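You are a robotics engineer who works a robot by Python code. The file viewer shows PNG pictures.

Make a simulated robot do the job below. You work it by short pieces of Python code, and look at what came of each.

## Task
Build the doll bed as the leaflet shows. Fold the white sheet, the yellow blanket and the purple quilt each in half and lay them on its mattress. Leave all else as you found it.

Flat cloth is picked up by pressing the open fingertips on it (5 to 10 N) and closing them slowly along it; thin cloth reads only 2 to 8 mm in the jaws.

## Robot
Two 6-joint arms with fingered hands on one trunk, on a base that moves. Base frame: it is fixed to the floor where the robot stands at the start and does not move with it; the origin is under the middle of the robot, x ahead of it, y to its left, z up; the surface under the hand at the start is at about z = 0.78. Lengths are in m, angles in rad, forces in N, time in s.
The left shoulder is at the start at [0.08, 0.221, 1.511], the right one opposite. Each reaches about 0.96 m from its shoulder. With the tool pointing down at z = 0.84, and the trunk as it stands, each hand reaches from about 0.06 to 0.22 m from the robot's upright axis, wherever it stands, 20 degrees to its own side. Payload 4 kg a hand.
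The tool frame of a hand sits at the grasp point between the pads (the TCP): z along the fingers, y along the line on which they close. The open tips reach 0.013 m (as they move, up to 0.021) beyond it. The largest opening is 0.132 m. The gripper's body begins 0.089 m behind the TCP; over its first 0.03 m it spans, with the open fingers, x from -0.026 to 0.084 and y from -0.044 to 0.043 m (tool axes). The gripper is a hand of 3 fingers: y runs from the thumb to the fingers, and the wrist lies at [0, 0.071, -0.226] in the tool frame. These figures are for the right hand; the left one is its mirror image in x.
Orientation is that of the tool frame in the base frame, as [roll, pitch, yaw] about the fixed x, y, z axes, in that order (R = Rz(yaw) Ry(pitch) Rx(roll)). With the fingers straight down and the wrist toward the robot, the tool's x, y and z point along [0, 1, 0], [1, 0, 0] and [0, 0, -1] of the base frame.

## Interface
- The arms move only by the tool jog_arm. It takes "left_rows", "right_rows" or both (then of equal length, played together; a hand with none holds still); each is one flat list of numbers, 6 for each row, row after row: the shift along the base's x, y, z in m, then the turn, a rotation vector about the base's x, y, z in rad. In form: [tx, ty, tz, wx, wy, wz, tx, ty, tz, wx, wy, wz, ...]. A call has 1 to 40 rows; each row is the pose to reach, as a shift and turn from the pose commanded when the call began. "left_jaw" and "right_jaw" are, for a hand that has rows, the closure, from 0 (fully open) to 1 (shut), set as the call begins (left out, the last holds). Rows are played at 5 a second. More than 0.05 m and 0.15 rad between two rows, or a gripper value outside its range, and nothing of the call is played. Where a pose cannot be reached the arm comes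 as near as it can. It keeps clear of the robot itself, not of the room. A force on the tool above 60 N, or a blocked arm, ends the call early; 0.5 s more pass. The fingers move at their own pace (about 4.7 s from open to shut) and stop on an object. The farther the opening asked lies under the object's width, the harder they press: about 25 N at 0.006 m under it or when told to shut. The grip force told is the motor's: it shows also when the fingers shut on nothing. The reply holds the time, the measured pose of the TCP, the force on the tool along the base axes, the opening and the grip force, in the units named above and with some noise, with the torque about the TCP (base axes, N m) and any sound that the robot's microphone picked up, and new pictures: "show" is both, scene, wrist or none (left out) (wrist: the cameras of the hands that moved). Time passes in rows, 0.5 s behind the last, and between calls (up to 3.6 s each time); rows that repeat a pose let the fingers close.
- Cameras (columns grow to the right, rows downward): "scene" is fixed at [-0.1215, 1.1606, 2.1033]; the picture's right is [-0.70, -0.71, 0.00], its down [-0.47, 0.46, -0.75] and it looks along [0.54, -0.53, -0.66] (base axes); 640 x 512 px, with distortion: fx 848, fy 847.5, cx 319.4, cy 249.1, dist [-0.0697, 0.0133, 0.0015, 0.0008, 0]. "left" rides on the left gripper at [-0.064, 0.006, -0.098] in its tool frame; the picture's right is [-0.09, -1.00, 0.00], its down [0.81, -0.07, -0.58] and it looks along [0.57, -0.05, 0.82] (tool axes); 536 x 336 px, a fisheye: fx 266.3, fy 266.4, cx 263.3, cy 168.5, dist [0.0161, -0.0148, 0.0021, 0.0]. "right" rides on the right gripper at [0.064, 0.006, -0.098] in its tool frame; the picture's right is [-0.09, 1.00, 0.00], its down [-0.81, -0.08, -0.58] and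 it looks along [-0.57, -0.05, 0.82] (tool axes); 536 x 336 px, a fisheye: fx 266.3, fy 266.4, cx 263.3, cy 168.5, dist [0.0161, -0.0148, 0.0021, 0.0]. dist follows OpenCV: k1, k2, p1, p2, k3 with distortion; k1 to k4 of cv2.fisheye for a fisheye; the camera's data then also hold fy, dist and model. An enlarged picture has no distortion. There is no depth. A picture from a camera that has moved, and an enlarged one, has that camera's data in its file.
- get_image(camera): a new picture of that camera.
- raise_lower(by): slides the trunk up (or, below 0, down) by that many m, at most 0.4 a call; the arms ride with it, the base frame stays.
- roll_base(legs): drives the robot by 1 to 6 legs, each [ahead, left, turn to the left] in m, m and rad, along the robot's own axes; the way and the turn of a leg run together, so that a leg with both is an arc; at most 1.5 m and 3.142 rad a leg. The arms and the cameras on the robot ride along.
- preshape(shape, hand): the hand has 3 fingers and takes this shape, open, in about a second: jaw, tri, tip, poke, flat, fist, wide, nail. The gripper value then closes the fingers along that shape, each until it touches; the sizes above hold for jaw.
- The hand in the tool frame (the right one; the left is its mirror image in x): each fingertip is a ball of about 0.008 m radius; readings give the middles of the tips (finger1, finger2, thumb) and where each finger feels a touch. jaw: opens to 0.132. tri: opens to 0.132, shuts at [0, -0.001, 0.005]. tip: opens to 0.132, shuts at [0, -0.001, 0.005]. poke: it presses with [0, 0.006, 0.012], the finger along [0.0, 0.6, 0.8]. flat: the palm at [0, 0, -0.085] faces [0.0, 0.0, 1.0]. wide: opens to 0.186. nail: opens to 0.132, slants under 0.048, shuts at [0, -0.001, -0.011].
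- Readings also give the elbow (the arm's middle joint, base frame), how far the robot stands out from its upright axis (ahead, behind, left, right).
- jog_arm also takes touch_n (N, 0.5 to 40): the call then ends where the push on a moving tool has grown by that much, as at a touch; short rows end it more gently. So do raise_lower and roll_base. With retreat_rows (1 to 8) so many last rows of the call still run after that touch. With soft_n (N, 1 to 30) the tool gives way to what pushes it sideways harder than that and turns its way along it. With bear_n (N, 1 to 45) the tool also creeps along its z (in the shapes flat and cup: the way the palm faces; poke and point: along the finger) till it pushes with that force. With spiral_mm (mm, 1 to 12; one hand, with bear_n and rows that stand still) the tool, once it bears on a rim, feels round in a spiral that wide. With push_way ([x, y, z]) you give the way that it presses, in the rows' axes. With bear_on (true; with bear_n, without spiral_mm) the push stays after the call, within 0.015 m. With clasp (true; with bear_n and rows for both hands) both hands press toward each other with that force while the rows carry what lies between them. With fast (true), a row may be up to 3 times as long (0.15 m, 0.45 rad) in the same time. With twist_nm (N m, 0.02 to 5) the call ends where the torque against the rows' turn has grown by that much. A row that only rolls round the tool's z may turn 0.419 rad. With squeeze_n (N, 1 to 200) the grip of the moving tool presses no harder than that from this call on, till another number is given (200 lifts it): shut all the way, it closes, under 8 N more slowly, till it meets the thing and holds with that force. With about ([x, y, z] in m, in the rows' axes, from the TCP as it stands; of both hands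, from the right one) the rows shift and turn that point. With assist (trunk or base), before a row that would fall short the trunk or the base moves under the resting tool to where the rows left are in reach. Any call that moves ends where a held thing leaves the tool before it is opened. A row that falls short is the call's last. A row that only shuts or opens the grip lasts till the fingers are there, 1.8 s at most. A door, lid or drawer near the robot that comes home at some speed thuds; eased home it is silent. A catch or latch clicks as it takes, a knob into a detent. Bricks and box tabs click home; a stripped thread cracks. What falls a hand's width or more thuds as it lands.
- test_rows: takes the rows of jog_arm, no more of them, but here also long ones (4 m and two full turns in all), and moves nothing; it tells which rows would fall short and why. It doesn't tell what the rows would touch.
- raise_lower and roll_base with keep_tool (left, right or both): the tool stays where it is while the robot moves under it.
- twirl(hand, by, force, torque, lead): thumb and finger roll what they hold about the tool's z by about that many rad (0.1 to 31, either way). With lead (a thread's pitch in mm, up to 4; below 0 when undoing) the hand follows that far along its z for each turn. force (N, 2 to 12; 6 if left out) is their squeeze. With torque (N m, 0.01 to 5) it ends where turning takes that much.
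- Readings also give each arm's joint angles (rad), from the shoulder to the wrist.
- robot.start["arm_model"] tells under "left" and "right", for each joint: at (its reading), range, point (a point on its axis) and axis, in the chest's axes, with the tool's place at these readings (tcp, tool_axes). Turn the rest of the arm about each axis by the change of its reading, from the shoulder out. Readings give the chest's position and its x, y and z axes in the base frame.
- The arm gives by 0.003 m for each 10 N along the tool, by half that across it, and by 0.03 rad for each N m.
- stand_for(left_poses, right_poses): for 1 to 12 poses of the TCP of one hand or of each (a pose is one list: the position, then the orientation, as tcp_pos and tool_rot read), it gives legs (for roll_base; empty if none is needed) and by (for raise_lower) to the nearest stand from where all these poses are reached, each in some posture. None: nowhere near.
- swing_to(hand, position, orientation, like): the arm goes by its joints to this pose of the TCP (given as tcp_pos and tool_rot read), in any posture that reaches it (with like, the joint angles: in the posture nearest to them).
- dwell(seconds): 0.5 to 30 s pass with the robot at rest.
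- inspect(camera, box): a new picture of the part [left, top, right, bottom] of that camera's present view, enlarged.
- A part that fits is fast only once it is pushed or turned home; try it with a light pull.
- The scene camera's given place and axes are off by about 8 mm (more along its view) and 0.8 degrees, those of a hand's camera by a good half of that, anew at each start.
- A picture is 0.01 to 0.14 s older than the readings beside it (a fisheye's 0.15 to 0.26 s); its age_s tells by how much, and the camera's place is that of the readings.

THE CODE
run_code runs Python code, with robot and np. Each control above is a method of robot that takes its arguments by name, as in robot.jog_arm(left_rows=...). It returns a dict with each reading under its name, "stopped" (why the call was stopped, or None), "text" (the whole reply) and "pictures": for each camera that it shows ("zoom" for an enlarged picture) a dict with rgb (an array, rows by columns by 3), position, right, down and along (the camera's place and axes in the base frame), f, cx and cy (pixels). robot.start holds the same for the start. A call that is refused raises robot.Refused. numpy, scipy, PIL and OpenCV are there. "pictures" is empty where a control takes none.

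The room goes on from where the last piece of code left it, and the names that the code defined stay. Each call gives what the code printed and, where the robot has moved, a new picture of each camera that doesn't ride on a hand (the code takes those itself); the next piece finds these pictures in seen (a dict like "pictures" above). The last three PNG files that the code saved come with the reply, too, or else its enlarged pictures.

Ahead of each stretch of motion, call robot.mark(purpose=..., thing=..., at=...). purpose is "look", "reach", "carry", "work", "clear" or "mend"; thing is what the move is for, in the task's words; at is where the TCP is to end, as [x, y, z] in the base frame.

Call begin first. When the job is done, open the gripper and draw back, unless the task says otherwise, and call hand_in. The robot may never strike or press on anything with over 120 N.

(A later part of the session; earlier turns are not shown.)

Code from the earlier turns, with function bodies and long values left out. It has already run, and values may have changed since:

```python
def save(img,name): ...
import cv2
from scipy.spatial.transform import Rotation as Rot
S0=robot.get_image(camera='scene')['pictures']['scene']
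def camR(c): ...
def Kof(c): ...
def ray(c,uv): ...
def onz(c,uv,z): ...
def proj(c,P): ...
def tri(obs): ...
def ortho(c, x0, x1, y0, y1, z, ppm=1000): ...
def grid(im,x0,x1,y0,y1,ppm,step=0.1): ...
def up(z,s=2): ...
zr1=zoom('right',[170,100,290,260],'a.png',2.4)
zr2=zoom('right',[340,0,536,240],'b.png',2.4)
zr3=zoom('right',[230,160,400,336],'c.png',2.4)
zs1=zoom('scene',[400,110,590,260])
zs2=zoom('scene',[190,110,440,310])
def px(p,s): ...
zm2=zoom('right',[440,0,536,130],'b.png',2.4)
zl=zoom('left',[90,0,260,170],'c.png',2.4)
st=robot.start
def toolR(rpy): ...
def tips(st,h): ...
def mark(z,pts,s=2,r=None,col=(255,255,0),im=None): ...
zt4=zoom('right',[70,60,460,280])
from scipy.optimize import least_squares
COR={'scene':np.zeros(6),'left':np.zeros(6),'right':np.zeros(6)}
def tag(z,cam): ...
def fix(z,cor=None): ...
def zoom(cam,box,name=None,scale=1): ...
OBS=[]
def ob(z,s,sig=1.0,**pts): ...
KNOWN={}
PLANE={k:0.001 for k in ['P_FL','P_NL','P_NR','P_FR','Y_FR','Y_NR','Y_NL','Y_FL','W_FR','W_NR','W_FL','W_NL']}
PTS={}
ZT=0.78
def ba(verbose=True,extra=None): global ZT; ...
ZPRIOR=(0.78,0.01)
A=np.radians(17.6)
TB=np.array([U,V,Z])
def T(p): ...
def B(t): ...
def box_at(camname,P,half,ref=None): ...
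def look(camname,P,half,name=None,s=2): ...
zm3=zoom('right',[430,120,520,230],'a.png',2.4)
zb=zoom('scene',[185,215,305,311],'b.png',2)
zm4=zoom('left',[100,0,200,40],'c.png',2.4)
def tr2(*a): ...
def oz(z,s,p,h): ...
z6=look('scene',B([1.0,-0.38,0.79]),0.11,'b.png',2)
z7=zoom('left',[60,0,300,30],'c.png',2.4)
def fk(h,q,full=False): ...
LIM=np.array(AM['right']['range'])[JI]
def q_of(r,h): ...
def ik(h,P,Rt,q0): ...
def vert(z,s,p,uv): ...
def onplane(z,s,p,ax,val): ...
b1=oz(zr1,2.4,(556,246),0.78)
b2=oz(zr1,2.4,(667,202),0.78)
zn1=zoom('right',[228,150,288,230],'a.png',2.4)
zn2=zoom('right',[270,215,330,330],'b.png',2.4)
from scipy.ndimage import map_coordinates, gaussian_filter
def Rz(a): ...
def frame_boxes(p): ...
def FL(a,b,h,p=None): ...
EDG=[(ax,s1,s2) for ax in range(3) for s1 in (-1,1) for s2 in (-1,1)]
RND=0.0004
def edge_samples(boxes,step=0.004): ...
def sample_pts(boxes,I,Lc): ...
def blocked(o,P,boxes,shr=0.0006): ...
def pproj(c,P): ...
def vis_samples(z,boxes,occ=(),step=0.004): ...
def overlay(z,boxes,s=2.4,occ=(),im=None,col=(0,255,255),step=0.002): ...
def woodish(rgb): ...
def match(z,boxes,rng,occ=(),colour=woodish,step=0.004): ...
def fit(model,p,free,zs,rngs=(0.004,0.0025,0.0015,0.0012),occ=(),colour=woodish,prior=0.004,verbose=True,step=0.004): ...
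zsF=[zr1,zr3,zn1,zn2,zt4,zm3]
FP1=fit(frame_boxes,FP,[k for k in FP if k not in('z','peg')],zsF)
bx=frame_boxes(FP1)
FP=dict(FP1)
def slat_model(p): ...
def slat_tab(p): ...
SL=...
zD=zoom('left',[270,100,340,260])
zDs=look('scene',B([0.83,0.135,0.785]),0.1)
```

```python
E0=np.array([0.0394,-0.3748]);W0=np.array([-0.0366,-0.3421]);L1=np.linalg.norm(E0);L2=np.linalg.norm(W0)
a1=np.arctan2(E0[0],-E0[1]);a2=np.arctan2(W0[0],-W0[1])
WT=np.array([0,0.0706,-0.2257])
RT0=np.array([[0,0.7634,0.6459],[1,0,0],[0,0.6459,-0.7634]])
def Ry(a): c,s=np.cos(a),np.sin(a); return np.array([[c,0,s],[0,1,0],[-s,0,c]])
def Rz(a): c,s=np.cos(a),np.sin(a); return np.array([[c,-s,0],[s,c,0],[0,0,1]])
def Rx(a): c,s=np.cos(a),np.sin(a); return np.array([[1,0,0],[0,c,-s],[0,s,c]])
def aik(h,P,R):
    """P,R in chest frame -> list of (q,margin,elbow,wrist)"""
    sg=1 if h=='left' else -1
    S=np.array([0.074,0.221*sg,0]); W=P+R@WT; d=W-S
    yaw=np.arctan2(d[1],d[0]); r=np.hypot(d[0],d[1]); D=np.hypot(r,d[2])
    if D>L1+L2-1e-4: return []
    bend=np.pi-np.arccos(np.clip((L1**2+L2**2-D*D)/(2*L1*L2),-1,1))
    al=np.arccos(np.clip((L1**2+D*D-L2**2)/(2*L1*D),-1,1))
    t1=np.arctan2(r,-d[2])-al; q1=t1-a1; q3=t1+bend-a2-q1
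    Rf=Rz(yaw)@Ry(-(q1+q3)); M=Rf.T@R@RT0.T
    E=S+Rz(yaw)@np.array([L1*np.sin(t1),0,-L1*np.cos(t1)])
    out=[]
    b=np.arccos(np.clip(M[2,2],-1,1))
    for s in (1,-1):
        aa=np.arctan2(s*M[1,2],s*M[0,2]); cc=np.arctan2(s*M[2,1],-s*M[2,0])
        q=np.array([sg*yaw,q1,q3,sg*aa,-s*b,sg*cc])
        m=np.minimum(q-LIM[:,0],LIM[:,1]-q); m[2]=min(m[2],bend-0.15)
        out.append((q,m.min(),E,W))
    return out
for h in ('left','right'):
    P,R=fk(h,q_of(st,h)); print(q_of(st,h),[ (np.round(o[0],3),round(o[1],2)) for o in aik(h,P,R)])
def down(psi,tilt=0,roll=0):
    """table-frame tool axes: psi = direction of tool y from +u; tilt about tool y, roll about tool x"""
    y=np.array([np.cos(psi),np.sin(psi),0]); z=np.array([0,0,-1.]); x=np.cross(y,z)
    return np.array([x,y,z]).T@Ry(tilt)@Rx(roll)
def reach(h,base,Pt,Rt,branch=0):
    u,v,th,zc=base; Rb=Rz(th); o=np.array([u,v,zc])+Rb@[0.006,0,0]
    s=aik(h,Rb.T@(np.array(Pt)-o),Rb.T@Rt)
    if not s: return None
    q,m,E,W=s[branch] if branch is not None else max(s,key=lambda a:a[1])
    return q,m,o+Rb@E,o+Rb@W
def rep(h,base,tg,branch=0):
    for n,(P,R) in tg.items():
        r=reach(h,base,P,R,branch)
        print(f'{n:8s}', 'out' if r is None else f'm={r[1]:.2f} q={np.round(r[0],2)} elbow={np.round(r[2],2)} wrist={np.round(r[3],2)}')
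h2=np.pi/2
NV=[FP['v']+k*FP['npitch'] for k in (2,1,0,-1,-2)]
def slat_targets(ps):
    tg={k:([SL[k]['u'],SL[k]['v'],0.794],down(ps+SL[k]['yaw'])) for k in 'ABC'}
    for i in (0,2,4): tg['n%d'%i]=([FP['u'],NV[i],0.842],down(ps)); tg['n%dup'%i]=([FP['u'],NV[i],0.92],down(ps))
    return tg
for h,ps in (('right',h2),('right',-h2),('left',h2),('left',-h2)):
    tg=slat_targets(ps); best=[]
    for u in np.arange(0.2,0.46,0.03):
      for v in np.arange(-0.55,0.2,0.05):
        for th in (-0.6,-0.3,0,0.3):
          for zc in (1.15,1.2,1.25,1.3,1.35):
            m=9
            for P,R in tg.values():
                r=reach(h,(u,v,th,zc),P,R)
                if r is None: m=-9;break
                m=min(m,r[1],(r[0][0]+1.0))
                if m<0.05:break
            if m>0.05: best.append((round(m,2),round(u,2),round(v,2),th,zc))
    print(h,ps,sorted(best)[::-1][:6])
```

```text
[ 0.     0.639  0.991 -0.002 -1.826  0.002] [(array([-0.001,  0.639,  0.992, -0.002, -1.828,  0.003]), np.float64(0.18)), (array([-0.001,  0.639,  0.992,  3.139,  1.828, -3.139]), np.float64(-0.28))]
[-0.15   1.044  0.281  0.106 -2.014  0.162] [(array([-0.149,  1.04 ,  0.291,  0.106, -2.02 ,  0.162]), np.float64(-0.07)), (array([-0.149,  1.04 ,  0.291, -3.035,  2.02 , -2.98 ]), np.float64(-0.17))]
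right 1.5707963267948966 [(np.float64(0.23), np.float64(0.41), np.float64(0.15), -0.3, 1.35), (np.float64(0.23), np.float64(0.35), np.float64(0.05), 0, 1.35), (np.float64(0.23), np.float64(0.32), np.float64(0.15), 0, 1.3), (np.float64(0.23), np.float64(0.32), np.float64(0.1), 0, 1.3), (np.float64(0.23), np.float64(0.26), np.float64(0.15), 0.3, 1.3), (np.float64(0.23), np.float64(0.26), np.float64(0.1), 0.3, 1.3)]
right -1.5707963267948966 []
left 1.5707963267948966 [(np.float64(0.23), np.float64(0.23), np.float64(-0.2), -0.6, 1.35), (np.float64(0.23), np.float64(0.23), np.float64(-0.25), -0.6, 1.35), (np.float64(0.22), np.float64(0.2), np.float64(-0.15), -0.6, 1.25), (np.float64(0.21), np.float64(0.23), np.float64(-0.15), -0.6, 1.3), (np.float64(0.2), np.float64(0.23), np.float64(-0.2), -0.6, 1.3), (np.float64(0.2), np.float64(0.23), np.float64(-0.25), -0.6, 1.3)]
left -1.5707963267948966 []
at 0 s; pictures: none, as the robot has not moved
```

```python
za=zoom('scene',[0,400,140,512],'a.png',1.5); zc_=zoom('left',[215,240,400,336],'b.png',2)
tg=slat_targets(h2); tg['D']=([0.831,0.1357,0.794],down(np.pi+0.018)); tg['Dup']=([0.831,0.1357,0.95],down(np.pi-0.3))
tg['over']=([0.80,-0.39,1.0],down(h2)); tg['over2']=([0.632,-0.445,0.98],down(h2))
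for base in [(0.33,0.08,0,1.33),(0.33,0.10,0,1.33)]:
    print(base); rep('right',base,tg)
```

```text
(0.33, 0.08, 0, 1.33)
A        m=0.33 q=[ 0.12  0.46  1.24 -0.71 -1.67 -1.65] elbow=[ 0.61 -0.17  1.01] wrist=[ 0.95 -0.21  1.02]
B        m=0.45 q=[-0.02  0.47  1.23 -0.69 -1.56 -1.77] elbow=[ 0.61 -0.14  1.01] wrist=[ 0.96 -0.13  1.02]
C        m=0.19 q=[-0.12  0.85  0.56 -0.7  -1.51 -1.38] elbow=[ 0.72 -0.11  1.11] wrist=[ 1.04 -0.07  1.02]
n0       m=0.44 q=[ 0.81 -0.11  2.13 -0.46 -1.48 -2.47] elbow=[ 0.41 -0.14  0.95] wrist=[ 0.63 -0.37  1.07]
n0up     m=0.29 q=[ 0.81 -0.01  2.28 -0.47 -1.7  -2.58] elbow=[ 0.43 -0.17  0.95] wrist=[ 0.63 -0.37  1.15]
n2       m=0.37 q=[ 1.02  0.15  1.82 -0.35 -1.37 -2.63] elbow=[ 0.46 -0.22  0.97] wrist=[ 0.63 -0.5   1.07]
n2up     m=0.30 q=[ 1.02  0.24  1.96 -0.34 -1.57 -2.7 ] elbow=[ 0.48 -0.25  0.97] wrist=[ 0.63 -0.5   1.15]
n4       m=0.30 q=[ 1.15  0.45  1.39 -0.29 -1.2  -2.7 ] elbow=[ 0.49 -0.32  1.01] wrist=[ 0.63 -0.63  1.07]
n4up     m=0.24 q=[ 1.15  0.51  1.53 -0.27 -1.39 -2.76] elbow=[ 0.5  -0.34  1.02] wrist=[ 0.63 -0.63  1.15]
D        m=0.52 q=[-0.67  0.18  1.65 -0.42 -1.26 -2.48] elbow=[ 0.49 -0.08  0.97] wrist=[0.76 0.13 1.02]
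Dup      m=0.24 q=[-0.7   0.36  1.87 -0.59 -1.77 -2.4 ] elbow=[ 0.54 -0.03  0.99] wrist=[0.76 0.16 1.18]
over     m=0.04 q=[ 0.43  0.37  2.04 -0.69 -1.97 -2.42] elbow=[ 0.57 -0.21  1.  ] wrist=[ 0.8  -0.32  1.23]
over2    m=0.13 q=[ 0.81  0.11  2.36 -0.49 -1.88 -2.67] elbow=[ 0.46 -0.2   0.96] wrist=[ 0.63 -0.37  1.21]
(0.33, 0.1, 0, 1.33)
A        m=0.36 q=[ 0.16  0.47  1.23 -0.7  -1.65 -1.68] elbow=[ 0.61 -0.15  1.01] wrist=[ 0.95 -0.21  1.02]
B        m=0.47 q=[ 0.02  0.47  1.23 -0.69 -1.54 -1.8 ] elbow=[ 0.61 -0.12  1.01] wrist=[ 0.96 -0.13  1.02]
C        m=0.22 q=[-0.09  0.84  0.58 -0.7  -1.5  -1.41] elbow=[ 0.71 -0.1   1.11] wrist=[ 1.04 -0.07  1.02]
n0       m=0.48 q=[ 0.85 -0.07  2.09 -0.44 -1.46 -2.5 ] elbow=[ 0.42 -0.13  0.95] wrist=[ 0.63 -0.37  1.07]
n0up     m=0.32 q=[ 0.85  0.03  2.23 -0.44 -1.68 -2.6 ] elbow=[ 0.44 -0.16  0.96] wrist=[ 0.63 -0.37  1.15]
n2       m=0.36 q=[ 1.04  0.2   1.77 -0.34 -1.35 -2.65] elbow=[ 0.47 -0.22  0.97] wrist=[ 0.63 -0.5   1.07]
n2up     m=0.29 q=[ 1.04  0.28  1.9  -0.33 -1.55 -2.72] elbow=[ 0.48 -0.24  0.98] wrist=[ 0.63 -0.5   1.15]
n4       m=0.30 q=[ 1.16  0.51  1.3  -0.28 -1.17 -2.71] elbow=[ 0.5  -0.32  1.02] wrist=[ 0.63 -0.63  1.07]
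n4up     m=0.24 q=[ 1.16  0.56  1.45 -0.27 -1.36 -2.76] elbow=[ 0.5  -0.33  1.03] wrist=[ 0.63 -0.63  1.15]
D        m=0.48 q=[-0.63  0.15  1.69 -0.4  -1.26 -2.52] elbow=[ 0.49 -0.07  0.97] wrist=[0.76 0.13 1.02]
Dup      m=0.24 q=[-0.67  0.34  1.92 -0.57 -1.77 -2.43] elbow=[ 0.54 -0.02  0.99] wrist=[0.76 0.16 1.18]
over     m=0.06 q=[ 0.47  0.39  2.01 -0.67 -1.94 -2.44] elbow=[ 0.57 -0.2   1.  ] wrist=[ 0.8  -0.32  1.23]
over2    m=0.15 q=[ 0.85  0.14  2.31 -0.46 -1.86 -2.69] elbow=[ 0.47 -0.19  0.96] wrist=[ 0.63 -0.37  1.21]
at 0 s; pictures: a.png, b.png
```

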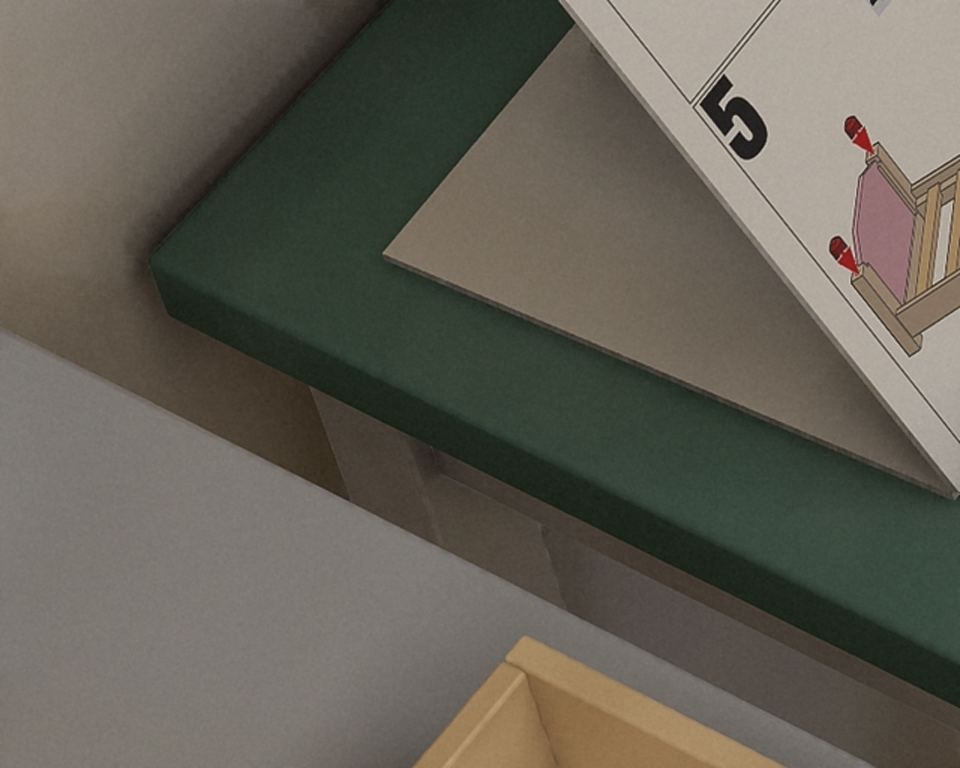

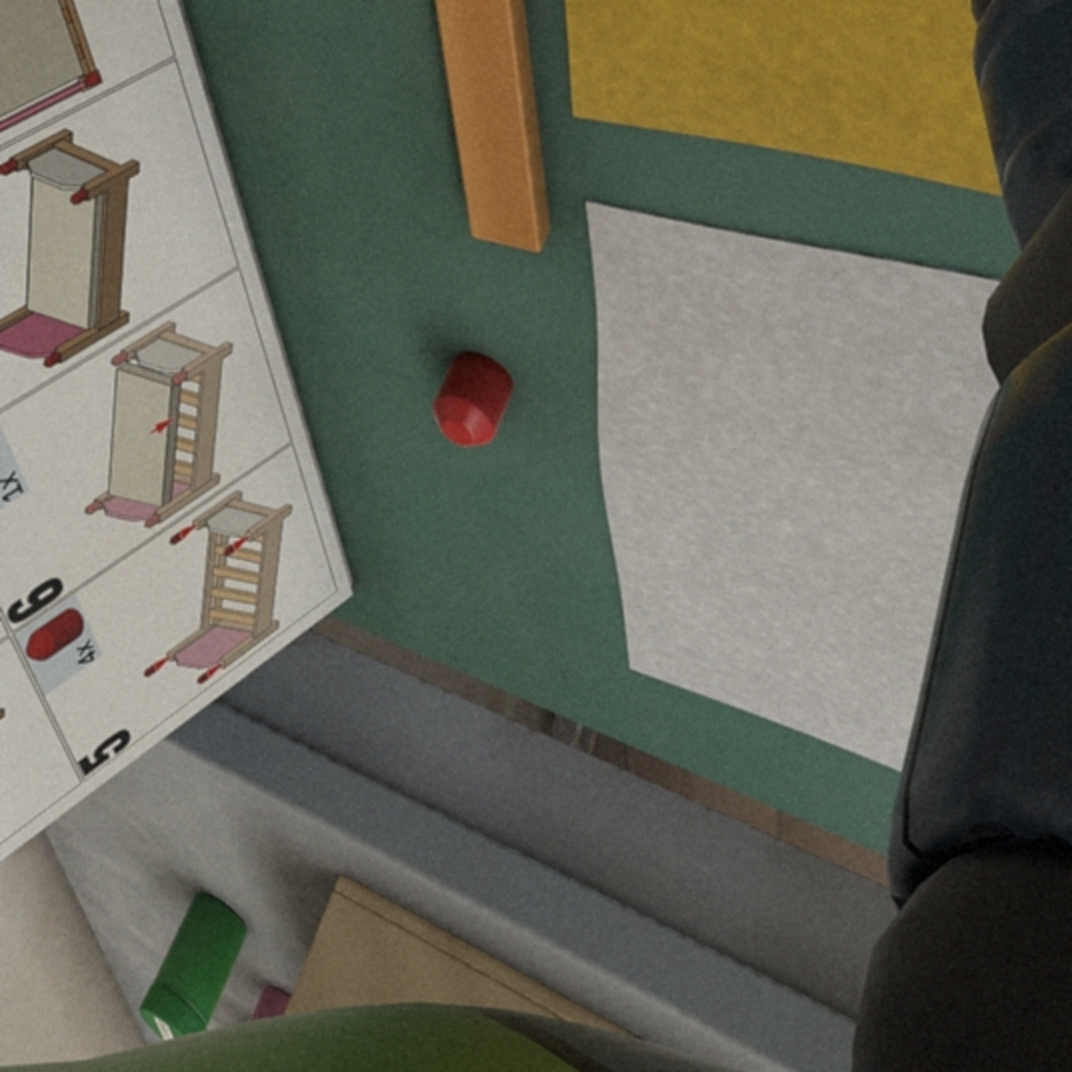

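```python
print('box corner',tr2((za,1.5,(524,637)),(zc_,2,(343,877))))
print('table left edge',oz(za,1.5,(150,260),0.78),oz(zc_,2,(887,884),0.78))
for h in (0.74,0.78,0.82,0.9): print(h,oz(za,1.5,(0,330),h),oz(za,1.5,(870,765),h),oz(zc_,2,(165,735),h),oz(zc_,2,(790,1068),h))
za2=zoom('left',[300,250,536,336],'a.png',2)
```

```text
box corner (array([0.9405, 0.6257, 0.8554]), array([0.0184, 0.0184]))
table left edge [1.1777 0.5424 0.78  ] [0.7028 0.5568 0.78  ]
0.74 [1.2274 0.5627 0.74  ] [0.9217 0.5599 0.74  ] [1.16  0.876 0.74 ] [0.7396 0.8777 0.74  ]
0.78 [1.1981 0.5796 0.78  ] [0.9014 0.5768 0.78  ] [1.1051 0.7629 0.78  ] [0.7355 0.7644 0.78  ]
0.82 [1.1688 0.5964 0.82  ] [0.8812 0.5938 0.82  ] [1.0502 0.6498 0.82  ] [0.7314 0.6511 0.82  ]
0.9 [1.1102 0.6302 0.9   ] [0.8407 0.6277 0.9   ] [0.9404 0.4237 0.9   ] [0.7232 0.4246 0.9   ]
at 0 s; pictures: a.png
```

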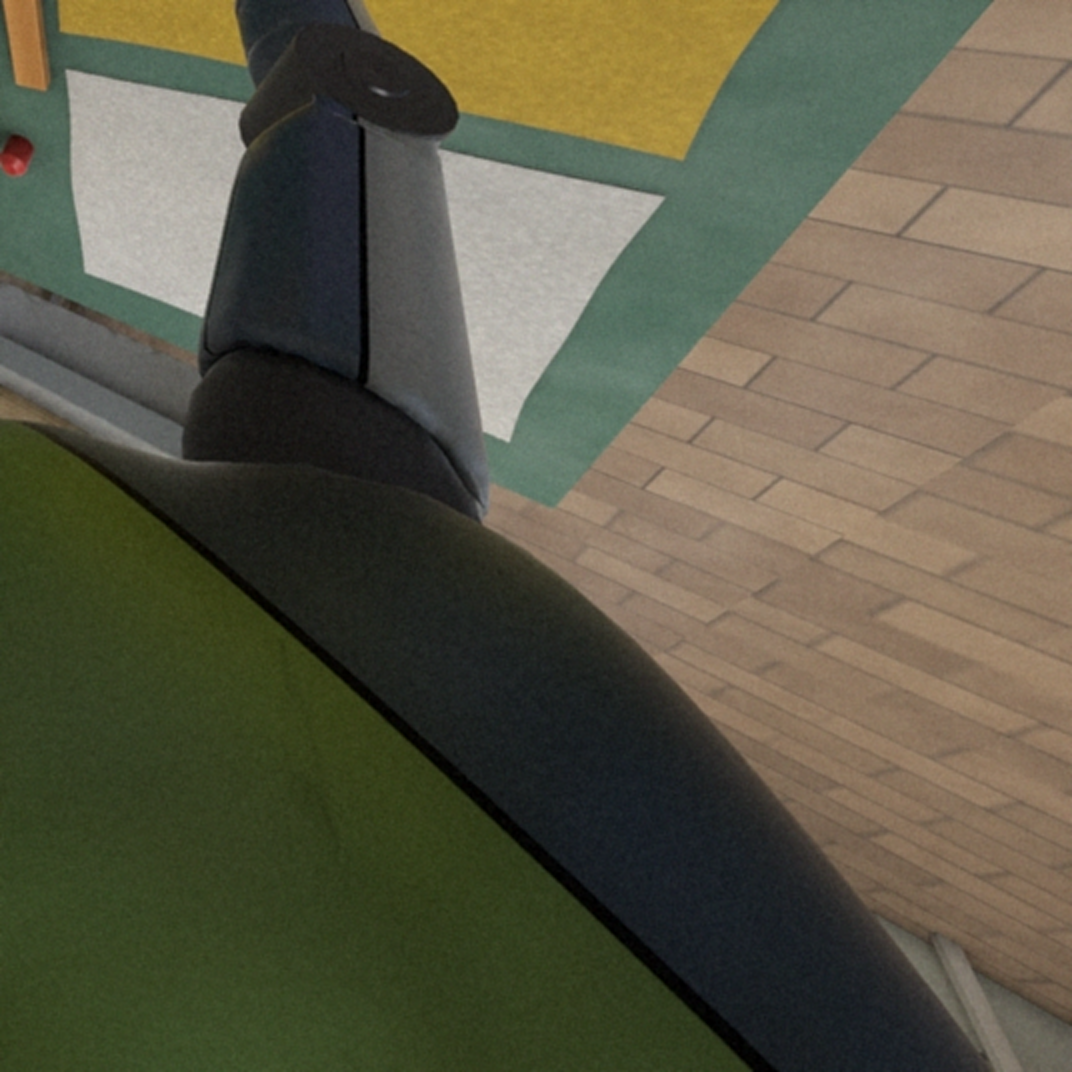

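```python
from scipy.interpolate import PchipInterpolator
from scipy.spatial.transform import Slerp
CUR=dict(st)
def upd(r):
    CUR.update({k:v for k,v in r.items() if k!='pictures'}); return r
def poseB(h): return np.array(CUR[h+'_tcp_pos']),toolR(CUR[h+'_tool_rot'])
def pose(h):
    P,R=poseB(h); return T(P),TB@R
def chest():
    M=np.array(CUR['chest axes']).T; Uu,_,Vt=np.linalg.svd(M); return np.array(CUR['chest position']),Uu@Vt
def basenow():
    c,R=chest(); th=np.arctan2(R[1,0],R[0,0])-A; t=T(c)-Rz(th)@[0.006,0,0]; return (t[0],t[1],th,t[2])
def torows(h,poses):
    P0,R0_=pose(h); rows=[]
    for P,R in poses: rows+=list(B(np.array(P)-P0))+list(B(Rot.from_matrix(R@R0_.T).as_rotvec()))
    return [float(x) for x in rows]
def ease(n):
    t=np.arange(1,n+1)/n; a=min(0.5,2.0/n)
    v=1/(1-a); return np.where(t<a,v*t*t/(2*a),np.where(t>1-a,1-v*(1-t)**2/(2*a),v*(t-a/2)))
def path(h,vias,vmax=0.042,wmax=0.125,n=None,start=None):
    P0,R0_=start or pose(h); Ps=[P0]; Rs=[R0_]
    for P,R in vias: Ps.append(np.array(P,float)); Rs.append(Rs[-1] if R is None else R)
    Ps=np.array(Ps); RR=Rot.from_matrix(np.array(Rs))
    d=np.r_[0,np.cumsum(np.maximum(np.linalg.norm(np.diff(Ps,axis=0),axis=1)/vmax,(RR[1:]*RR[:-1].inv()).magnitude()/wmax)+1e-4)]
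    fp=PchipInterpolator(d,Ps); fr=Slerp(d,RR)
    s=np.linspace(0,d[-1],400); PP=fp(s); RS=fr(s)
    c=np.r_[0,np.cumsum(np.maximum(np.linalg.norm(np.diff(PP,axis=0),axis=1)/vmax,(RS[1:]*RS[:-1].inv()).magnitude()/wmax)+1e-7)]
    if n is None: n=int(np.ceil(c[-1]))+(2 if c[-1]>2 else 1 if c[-1]>0.3 else 0)
    si=np.clip(np.interp(ease(n)*c[-1],c,s),0,d[-1])
    return [(fp(x),fr(x).as_matrix()) for x in si]
def jpath(h,q1,n):
    q0=q_of(CUR,h); c,Rc=chest(); P0,R0_=pose(h); out=[]
    def F(q):
        P,R=fk(h,q); return T(c+Rc@P),TB@Rc@R
    Pf,Rf=F(q0)
    for e in ease(n):
        P,R=F(q0+(np.array(q1)-q0)*e); out.append((P+(P0-Pf)*(1-e),Rot.from_rotvec(Rot.from_matrix(R0_@Rf.T).as_rotvec()*(1-e)).as_matrix()@R))
    return out
def steps(h,poses):
    pp=[pose(h)]+list(poses)
    return max(np.linalg.norm(a[0]-b[0]) for a,b in zip(pp,pp[1:])),max(Rot.from_matrix(a[1]@b[1].T).magnitude() for a,b in zip(pp,pp[1:]))
def show(h):
    P,R=pose(h); psi=np.arctan2(R[1,1],R[0,1]); e=Rot.from_matrix(down(psi).T@R).as_rotvec()
    print(h,'t=%.1f'%CUR['time_s'],'P',P,'psi %.4f'%psi,'roll/tilt',e[:2],'F',T(CUR[h+'_wrist_force']).round(1),'M',T(CUR[h+'_ft_torque']).round(2),'gap',CUR[h+'_finger_gap'],'grip',CUR[h+'_finger_force'])
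def jog(left=None,right=None,test=False,quiet=False,**kw):
    a={}
    if left is not None: a['left_rows']=torows('left',left)
    if right is not None: a['right_rows']=torows('right',right)
    if test:
        r=robot.test_rows(**a); print(r['text']); return r
    r=upd(robot.jog_arm(**a,**kw))
    if r['stopped']: print('STOPPED:',r['stopped'])
    extra=[l for l in r['text'].split('\n') if not any(l.startswith(k) for k in st) and l.strip()]
    if extra: print(' | '.join(extra))
    if not quiet:
        for h in ('left','right'):
            if h+'_rows' in a: show(h)
    return r
def check(h,poses,base=None,branch=0):
    base=base or basenow(); rs=[reach(h,base,P,R,branch) for P,R in poses]
    if any(r is None for r in rs): print('OUT OF REACH rows',[i for i,r in enumerate(rs) if r is None]); return False
    print(h,'rows',len(rs),'min margin %.2f'%min(r[1] for r in rs),'min elbow z %.2f'%min(r[2][2] for r in rs)); return min(r[1] for r in rs)>0.02
def mk(purpose,thing,Pt): robot.mark(purpose=purpose,thing=thing,at=[float(x) for x in B(Pt)])
def leg_to(u,v,th):
    b=basenow(); d=Rz(b[2]).T@[u-b[0],v-b[1],0]; dth=th-b[2]
    if abs(dth)>1e-4: d=Rz(-dth/2)@d*(dth/2)/np.sin(dth/2)
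    return [float(d[0]),float(d[1]),float(dth)]
S1=(0.33,0.09,0,1.33)
qR=reach('right',S1,[SL['A']['u'],SL['A']['v'],0.89],down(h2+SL['A']['yaw']))[0]
qL=np.array([1.2,0.1,1.75,0,-1.4,0])
print(qR,fk('left',qL)[0],basenow())
pr=jpath('right',qR,20); pl=jpath('left',qL,20)
print(steps('right',pr),steps('left',pl)); print(np.array([p[0] for p in pr])[::2]); print(np.array([p[0] for p in pl])[::3])
jog(pl,pr,test=True); print(leg_to(*S1[:3]))
```

```text
[ 0.1384  0.5053  1.4506 -0.7374 -1.8527 -1.8371] [ 0.29    0.7716 -0.467 ] (np.float64(5.5866939911114986e-05), np.float64(0.0005068356686575035), np.float64(-0.30717853334873807), np.float64(1.5106))
(np.float64(0.02437021611232153), 0.09739776048172742) (np.float64(0.04291159119001371), 0.07565393032141382)
[[ 0.606  -0.3209  1.0061]
 [ 0.6183 -0.3422  1.0041]
 [ 0.6256 -0.3664  1.0051]
 [ 0.6252 -0.3906  1.0087]
 [ 0.6172 -0.4149  1.0143]
 [ 0.6018 -0.4393  1.0214]
 [ 0.5791 -0.4639  1.0301]
 [ 0.5497 -0.4885  1.0406]
 [ 0.5139 -0.5124  1.0534]
 [ 0.4777 -0.5323  1.0669]]
[[0.7644 0.0018 0.9794]
 [0.786  0.1176 0.9776]
 [0.7821 0.2457 0.9805]
 [0.75   0.3689 0.9884]
 [0.6918 0.4805 1.0014]
 [0.6114 0.5748 1.0194]
 [0.5224 0.6418 1.0401]]
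every row is in reach
left fingertips at the last pose, as now bent (base frame): [[0.316, 0.8, 1.109], [0.294, 0.809, 1.109], [0.283, 0.746, 0.973]]
right fingertips at the last pose, as now bent (base frame): [[0.605, -0.293, 1.066], [0.628, -0.296, 1.066], [0.598, -0.442, 1.067]]
[0.31360043066662086, 0.13946422807826225, 0.30717853334873807]
at 0 s; pictures: scene
```

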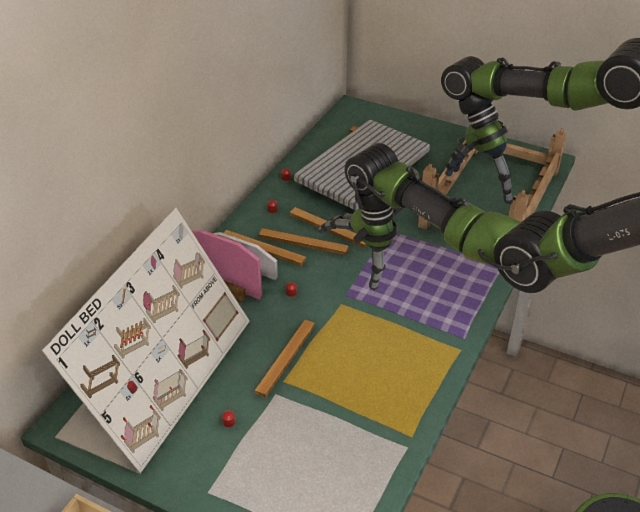

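```python
print(proj(fix(za2),B([[0.235,1.143,0],[0.5,0.9,0],[0.4,0.7,0]]))*2)
qL=np.array([1.15,0.05,2.2,0,-1.25,0]); print(fk('left',qL)[0])
pr=jpath('right',qR,20); pl=jpath('left',qL,20)
print(steps('right',pr),steps('left',pl))
mk('reach','slat',[SL['A']['u'],SL['A']['v'],0.89])
r=jog(pl,pr,right_jaw=0.70)
print(r['text'])
```

```text
[[475.4617 211.9486]
 [333.5164  92.9636]
 [419.7354  25.5575]]
[ 0.3115  0.7493 -0.2272]
(np.float64(0.02437021611232153), 0.09739776048172742) (np.float64(0.04706528473109561), 0.0921718564503703)
left joints allow a turn about the tool's z of: [2.793, -2.967] | right joints allow a turn about the tool's z of: [0.175, -1.222]
left t=5.4 P [0.5274 0.6197 1.2833] psi -2.2986 roll/tilt [-0.     -2.3546] F [-0.2  1.  -5.9] M [ 0.68 -0.66 -0.1 ] gap 0.1319 grip 0.1
right t=5.4 P [ 0.4683 -0.5346  1.0712] psi 1.1400 roll/tilt [0.0016 0.    ] F [0.8 0.2 0.3] M [-0.    0.13  0.  ] gap 0.0395 grip 0.0
time_s: 5.4
left_tcp_pos: [0.3153, 0.7502, 1.2833]
left_tool_rot: [1.447, 0.0, 2.721]
left_wrist_force: [-0.5, 0.9, -5.9]
left_ft_torque: [0.85, -0.42, -0.1]
left_finger_gap: 0.1319
left_finger_force: 0.1
left_shape: jaw
left_fingertips: [[-0.0125, 0.0738, 0.0045], [0.0117, 0.0738, 0.0056], [-0.0002, -0.0748, 0.0037]]
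left_joint angles: [1.162, 0.051, 0.0, 2.21, 0.012, -1.264, -0.009]
left_elbow: [0.103, 0.273, 1.138]
right_tcp_pos: [0.608, -0.368, 1.0712]
right_tool_rot: [-3.14, 0.0, 3.018]
right_wrist_force: [0.7, 0.4, 0.3]
right_ft_torque: [-0.04, 0.12, 0.0]
right_finger_gap: 0.0395
right_finger_force: 0.0
right_shape: jaw
right_fingertips: [[0.0119, 0.028, 0.0053], [-0.0115, 0.0286, 0.0054], [-0.0004, -0.0292, 0.0045]]
right_joint angles: [0.143, 0.49, 0.0, 1.485, -0.737, -1.864, -1.854]
right_elbow: [0.288, -0.251, 1.198]
left joints allow a turn about the tool's z of: [2.793, -2.967]
right joints allow a turn about the tool's z of: [0.175, -1.222]
trunk travel left (down, up): [-0.763, 0.077]
robot x, y, heading: [0.0008, 0.0027, 0.006]
stands out: [0.67, 0.29, 0.78, 0.44]
chest position: [0.0033, 0.0008, 1.5107]
chest axes: [[1.0, 0.0, -0.0022], [0.0, 1.0, -0.0005], [0.0022, 0.0005, 1.0]]
at 5 s; pictures: scene
```

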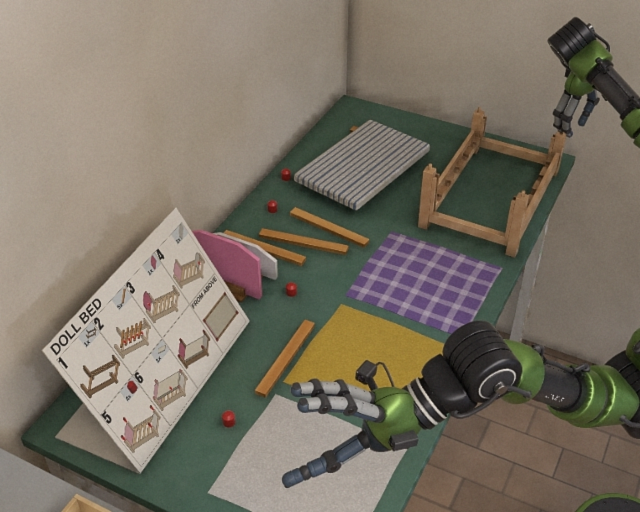

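```python
R1=tag(robot.get_image(camera='right')['pictures']['right'],'right'); save(up(R1,2.2),'a.png')
def lk(cam,Pt,half,ref): return zoom(cam,box_at(cam,B(Pt),half,ref))
sF=[lk('scene',[u,v,0.86],0.11,S0) for u,v in ((0.53,-0.45),(0.73,-0.45),(0.53,-0.69),(0.73,-0.69))]
rF=[lk('right',[u,v,0.86],0.085,R1) for u,v in ((0.55,-0.45),(0.74,-0.45),(0.55,-0.69),(0.74,-0.69),(0.74,-0.57))]
bx=frame_boxes(FP)
save(overlay(sF[3],bx,2),'b.png')
save(np.vstack([np.hstack([overlay(z,bx,1.3) for z in rF[:2]]),np.hstack([overlay(z,bx,1.3) for z in rF[2:4]])]),'c.png')
```

```text
at 5 s; pictures: a.png, b.png, c.png
```

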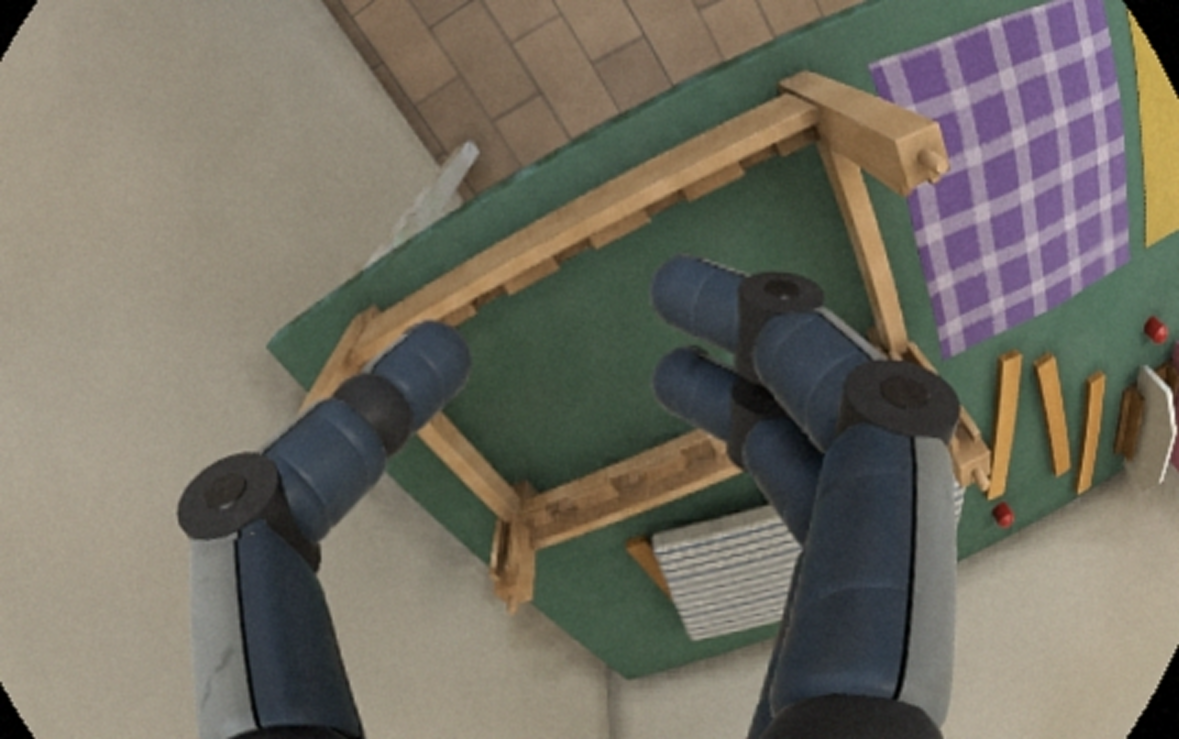

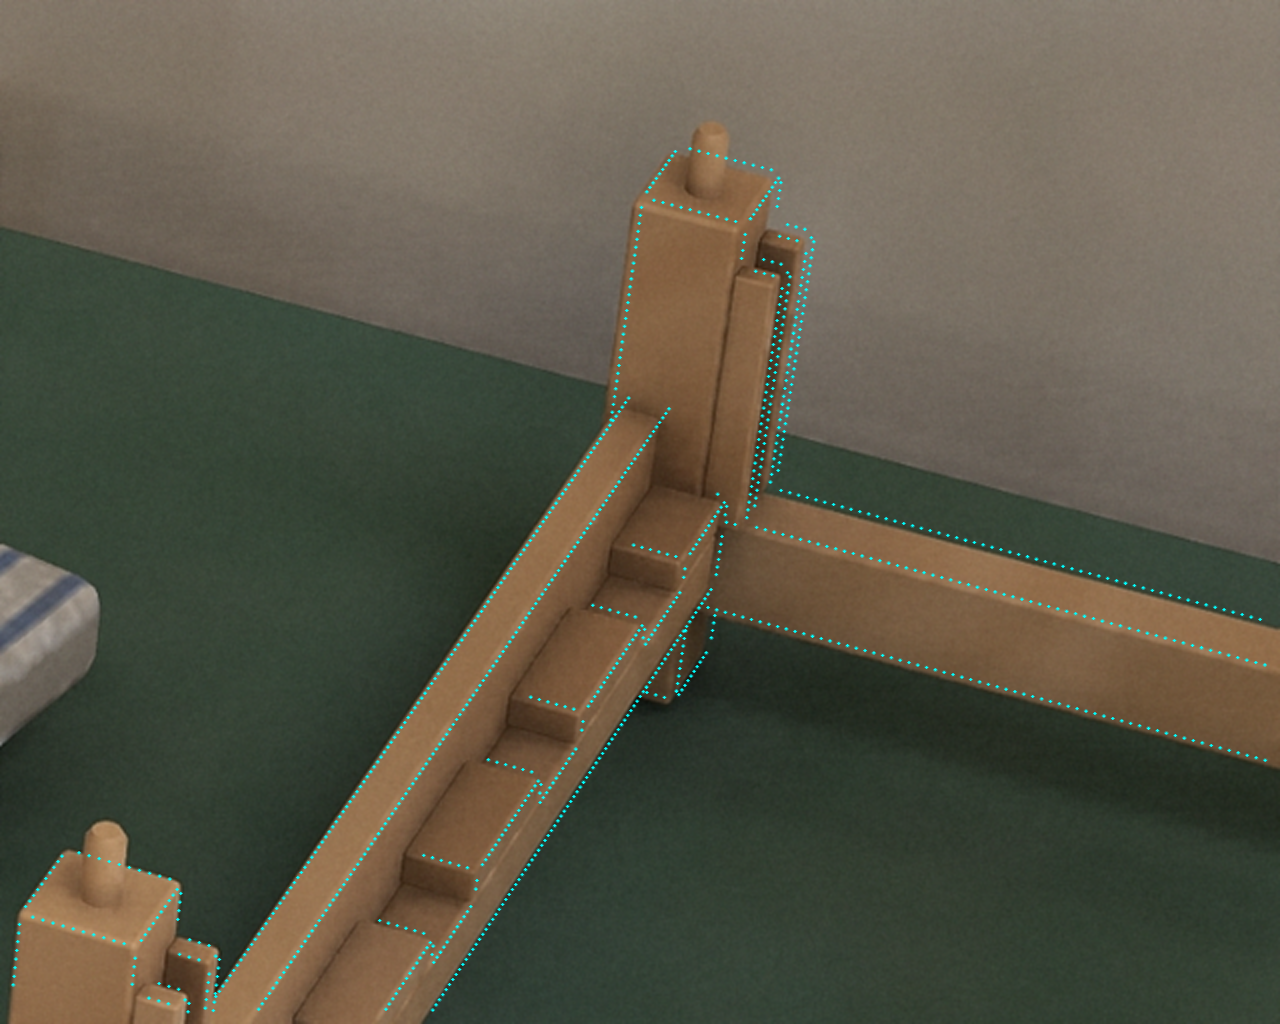

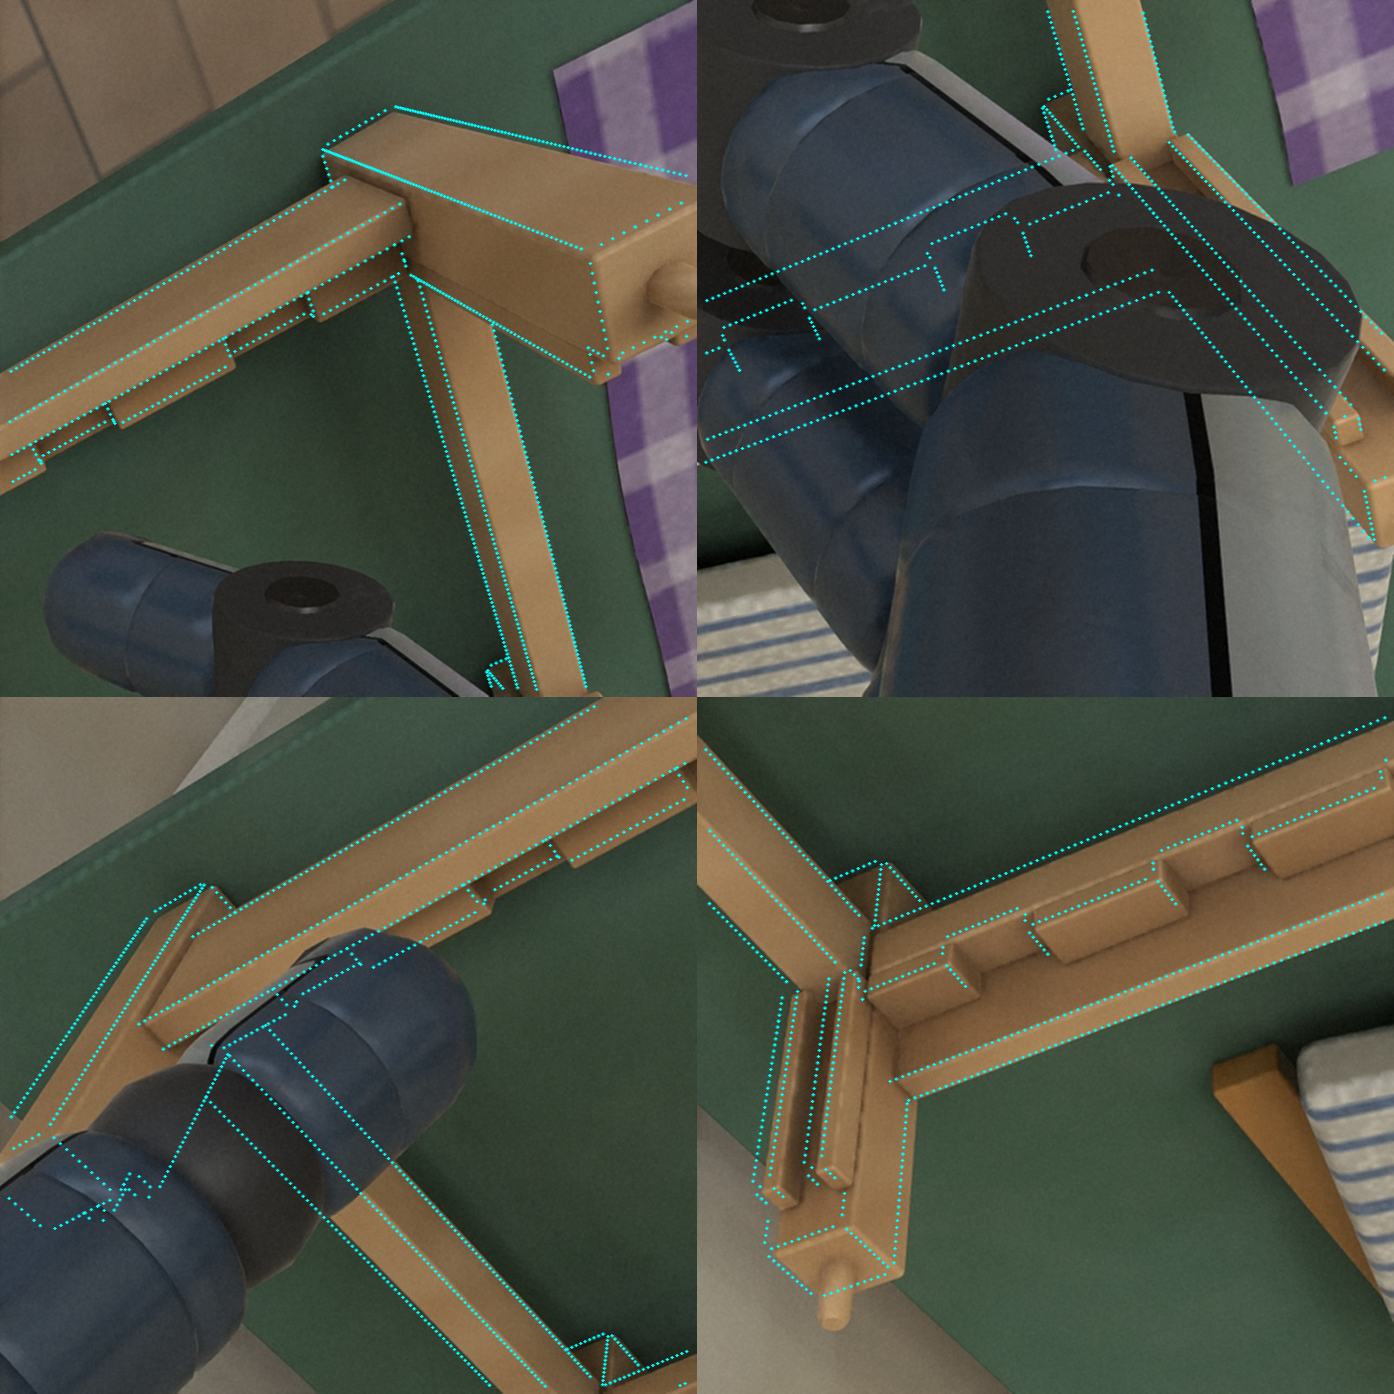

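```python
CAMS=['scene','left','right']
def vkey(z): return (z['cam'],)+tuple(np.round(z['position'],2))
def joint(groups,rngs=(0.003,0.002,0.0013),wedge=0.25):
    """groups: list of dict(model,p,free,zs,colour). Refines COR, ZT, PTS and the groups' parameters."""
    global ZT
    names=sorted({o[0] for o in OBS}-set(KNOWN)); idx={n:i for i,n in enumerate(names)}
    for n in names:
        if n not in PTS:
            oo=[(fix(o[1]),o[2]) for o in OBS if o[0]==n]; PTS[n]=onz(oo[0][0],oo[0][1],ZT) if n in PLANE else tri(oo)[0]
    views=sorted({vkey(z) for g in groups for z in g['zs'] if z['cam']!='scene'}|{vkey(o[1]) for o in OBS if o[1]['cam']!='scene'})
    vi={k:i for i,k in enumerate(views)}; dv=np.zeros((len(views),6))
    p0=[dict(g['p']) for g in groups]
    def camof(z,cor,dv,local=False):
        c=cor[z['cam']]+(0 if z['cam']=='scene' or local else dv[vi[vkey(z)]])
        if 'R0' not in z: z['R0']=camR(z)
        R=z['R0']; R2=Rot.from_rotvec(c[:3]).as_matrix()@R
        return dict(position=np.array(z['position'])+R.T@c[3:],right=R2[0],down=R2[1],along=R2[2],f=z['f'],cx=z['cx'],cy=z['cy'])
    for rng in rngs:
        M=[[m for m in (match(z,g['model'](g['p']),rng,g.get('occ',()),g.get('colour',woodish)) for z in g['zs']) if m is not None and len(m['I'])] for g in groups]
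        nP=3*len(names); nV=6*len(views)
        def unpack(x):
            cor={c:x[6*i:6*i+6] for i,c in enumerate(CAMS)}; k=19+nP+nV; ps=[]
            for g in groups:
                q=dict(g['p']); q.update(zip(g['free'],x[k:k+len(g['free'])])); k+=len(g['free']); ps.append(q)
            return cor,x[18],x[19:19+nP].reshape(-1,3),x[19+nP:19+nP+nV].reshape(-1,6),ps
        def f(x):
            global ZT
            cor,zt,P,dv,ps=unpack(x); ZT=zt; r=[]; cache={}
            for n,z,uv,sg in OBS:
                key=(id(z),n in KNOWN)
                if key not in cache: cache[key]=camof(z,cor,dv,n in KNOWN)
                X=KNOWN[n] if n in KNOWN else P[idx[n]]
                r.append((pproj(cache[key],X[None])[0][0]-uv)/sg)
            r.append([(P[idx[n],2]-zt-PLANE[n])/0.0007 for n in names if n in PLANE])
            r.append(cor['scene']/([0.012]*3+[0.008,0.008,0.015]))
            for c in CAMS[1:]: r.append(cor[c]/([0.007]*3+[0.004]*3))
            r.append([(zt-ZPRIOR[0])/ZPRIOR[1]]); r.append((dv/([0.001]*3+[0.0005]*3)).ravel())
            for g,q,q0,ms in zip(groups,ps,p0,M):
                if g.get('ontable'): q['z']=zt
                b=g['model'](q)
                r.append([(q[k]-q0[k])/(0.04 if k in('yaw','rx','ry') else 0.004) for k in g['free']])
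                for m in ms:
                    c=camof(m['z'],cor,dv); uv,_=pproj(c,sample_pts(b,m['I'],m['Lc']))
                    e=((uv-m['tgt'])*m['n']).sum(1)/np.hypot(0.5,0.0003*c['f']/m['dep'])
                    r.append(wedge*np.sign(e)*np.sqrt(np.log1p(e*e)))
            return np.concatenate(r)
        x0=np.r_[np.concatenate([COR[c] for c in CAMS]),ZT,np.concatenate([PTS[n] for n in names]),dv.ravel(),[g['p'][k] for g in groups for k in g['free']]]
        s=least_squares(f,x0,x_scale=0.001,max_nfev=12)
        cor,ZT,P,dv,ps=unpack(s.x); COR.update(cor)
        for n in names: PTS[n]=P[idx[n]]
        for g,q in zip(groups,ps):
            if g.get('ontable'): q['z']=ZT
            g['p']=q
    sd=np.sqrt(np.diag(np.linalg.pinv(s.jac.T@s.jac)))
    for i,c in enumerate(CAMS): print(c,COR[c],'sd',sd[6*i:6*i+6])
    print('ZT',ZT,sd[18])
    for k in views: print(k[0],np.array(k[1:]),dv[vi[k]])
    for g in groups: print({k:round(float(g['p'][k]),4) for k in g['free']})
    return [g['p'] for g in groups]
import time
t0=time.time()
FP['pb']=0.1805; FP['v']=-0.5722; FP['ri']=0.110; FP['ro']=0.120
ob(rF[0],1.3,1,P_NR=(553,71))
ob(rF[1],1.3,1,P_FR=(1293-697,186))
ffree=[k for k in FP if k not in('z','peg','gt')]
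GF=dict(model=frame_boxes,p=FP,free=ffree,zs=zsF+sF+rF,ontable=True)
FP,=joint([GF]); print(time.time()-t0)
bx=frame_boxes(FP)
save(overlay(sF[3],bx,2),'b.png')
save(np.vstack([np.hstack([overlay(z,bx,1.3) for z in rF[:2]]),np.hstack([overlay(z,bx,1.3) for z in rF[2:4]])]),'c.png')
```

```text
scene [ 0.0008 -0.0051 -0.0053  0.0043  0.0043  0.0172] sd [0.0008 0.0013 0.0012 0.0024 0.0014 0.0036]
left [ 0.0042  0.0042  0.     -0.0044 -0.0013 -0.0022] sd [0.0031 0.0029 0.0022 0.0009 0.0009 0.0008]
right [-0.0029 -0.0034  0.0008  0.0044 -0.0023 -0.0053] sd [0.001  0.0013 0.0015 0.0005 0.0005 0.0008]
ZT 0.7807125921295583 0.0007197314321234882
left [0.69 0.16 1.07] [ 0.0002  0.0001  0.     -0.0001  0.0001 -0.0001]
right [ 0.55 -0.35  1.17] [ 0.0001 -0.     -0.0002 -0.      0.0001 -0.    ]
right [ 0.68 -0.06  1.11] [-0.0001 -0.0001  0.0002  0.0002 -0.      0.    ]
{'u': 0.6333, 'v': -0.5714, 'yaw': 0.005, 'pa': 0.11, 'pb': 0.1801, 'pw': 0.0121, 'hL': 0.1682, 'hR': 0.1228, 'gw': 0.0051, 'gd': 0.0091, 'gdrop': 0.0115, 'eh': 0.0481, 'eb': 0.024, 'et': 0.0084, 'ri': 0.1089, 'ro': 0.1193, 'rh': 0.073, 'rb': 0.024, 'li': 0.0928, 'lh': 0.0482, 'lb': 0.0337, 'bh': 0.0565, 'nw': 0.0249, 'npitch': 0.064}
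36.22671055793762
at 5 s; pictures: b.png, c.png
```

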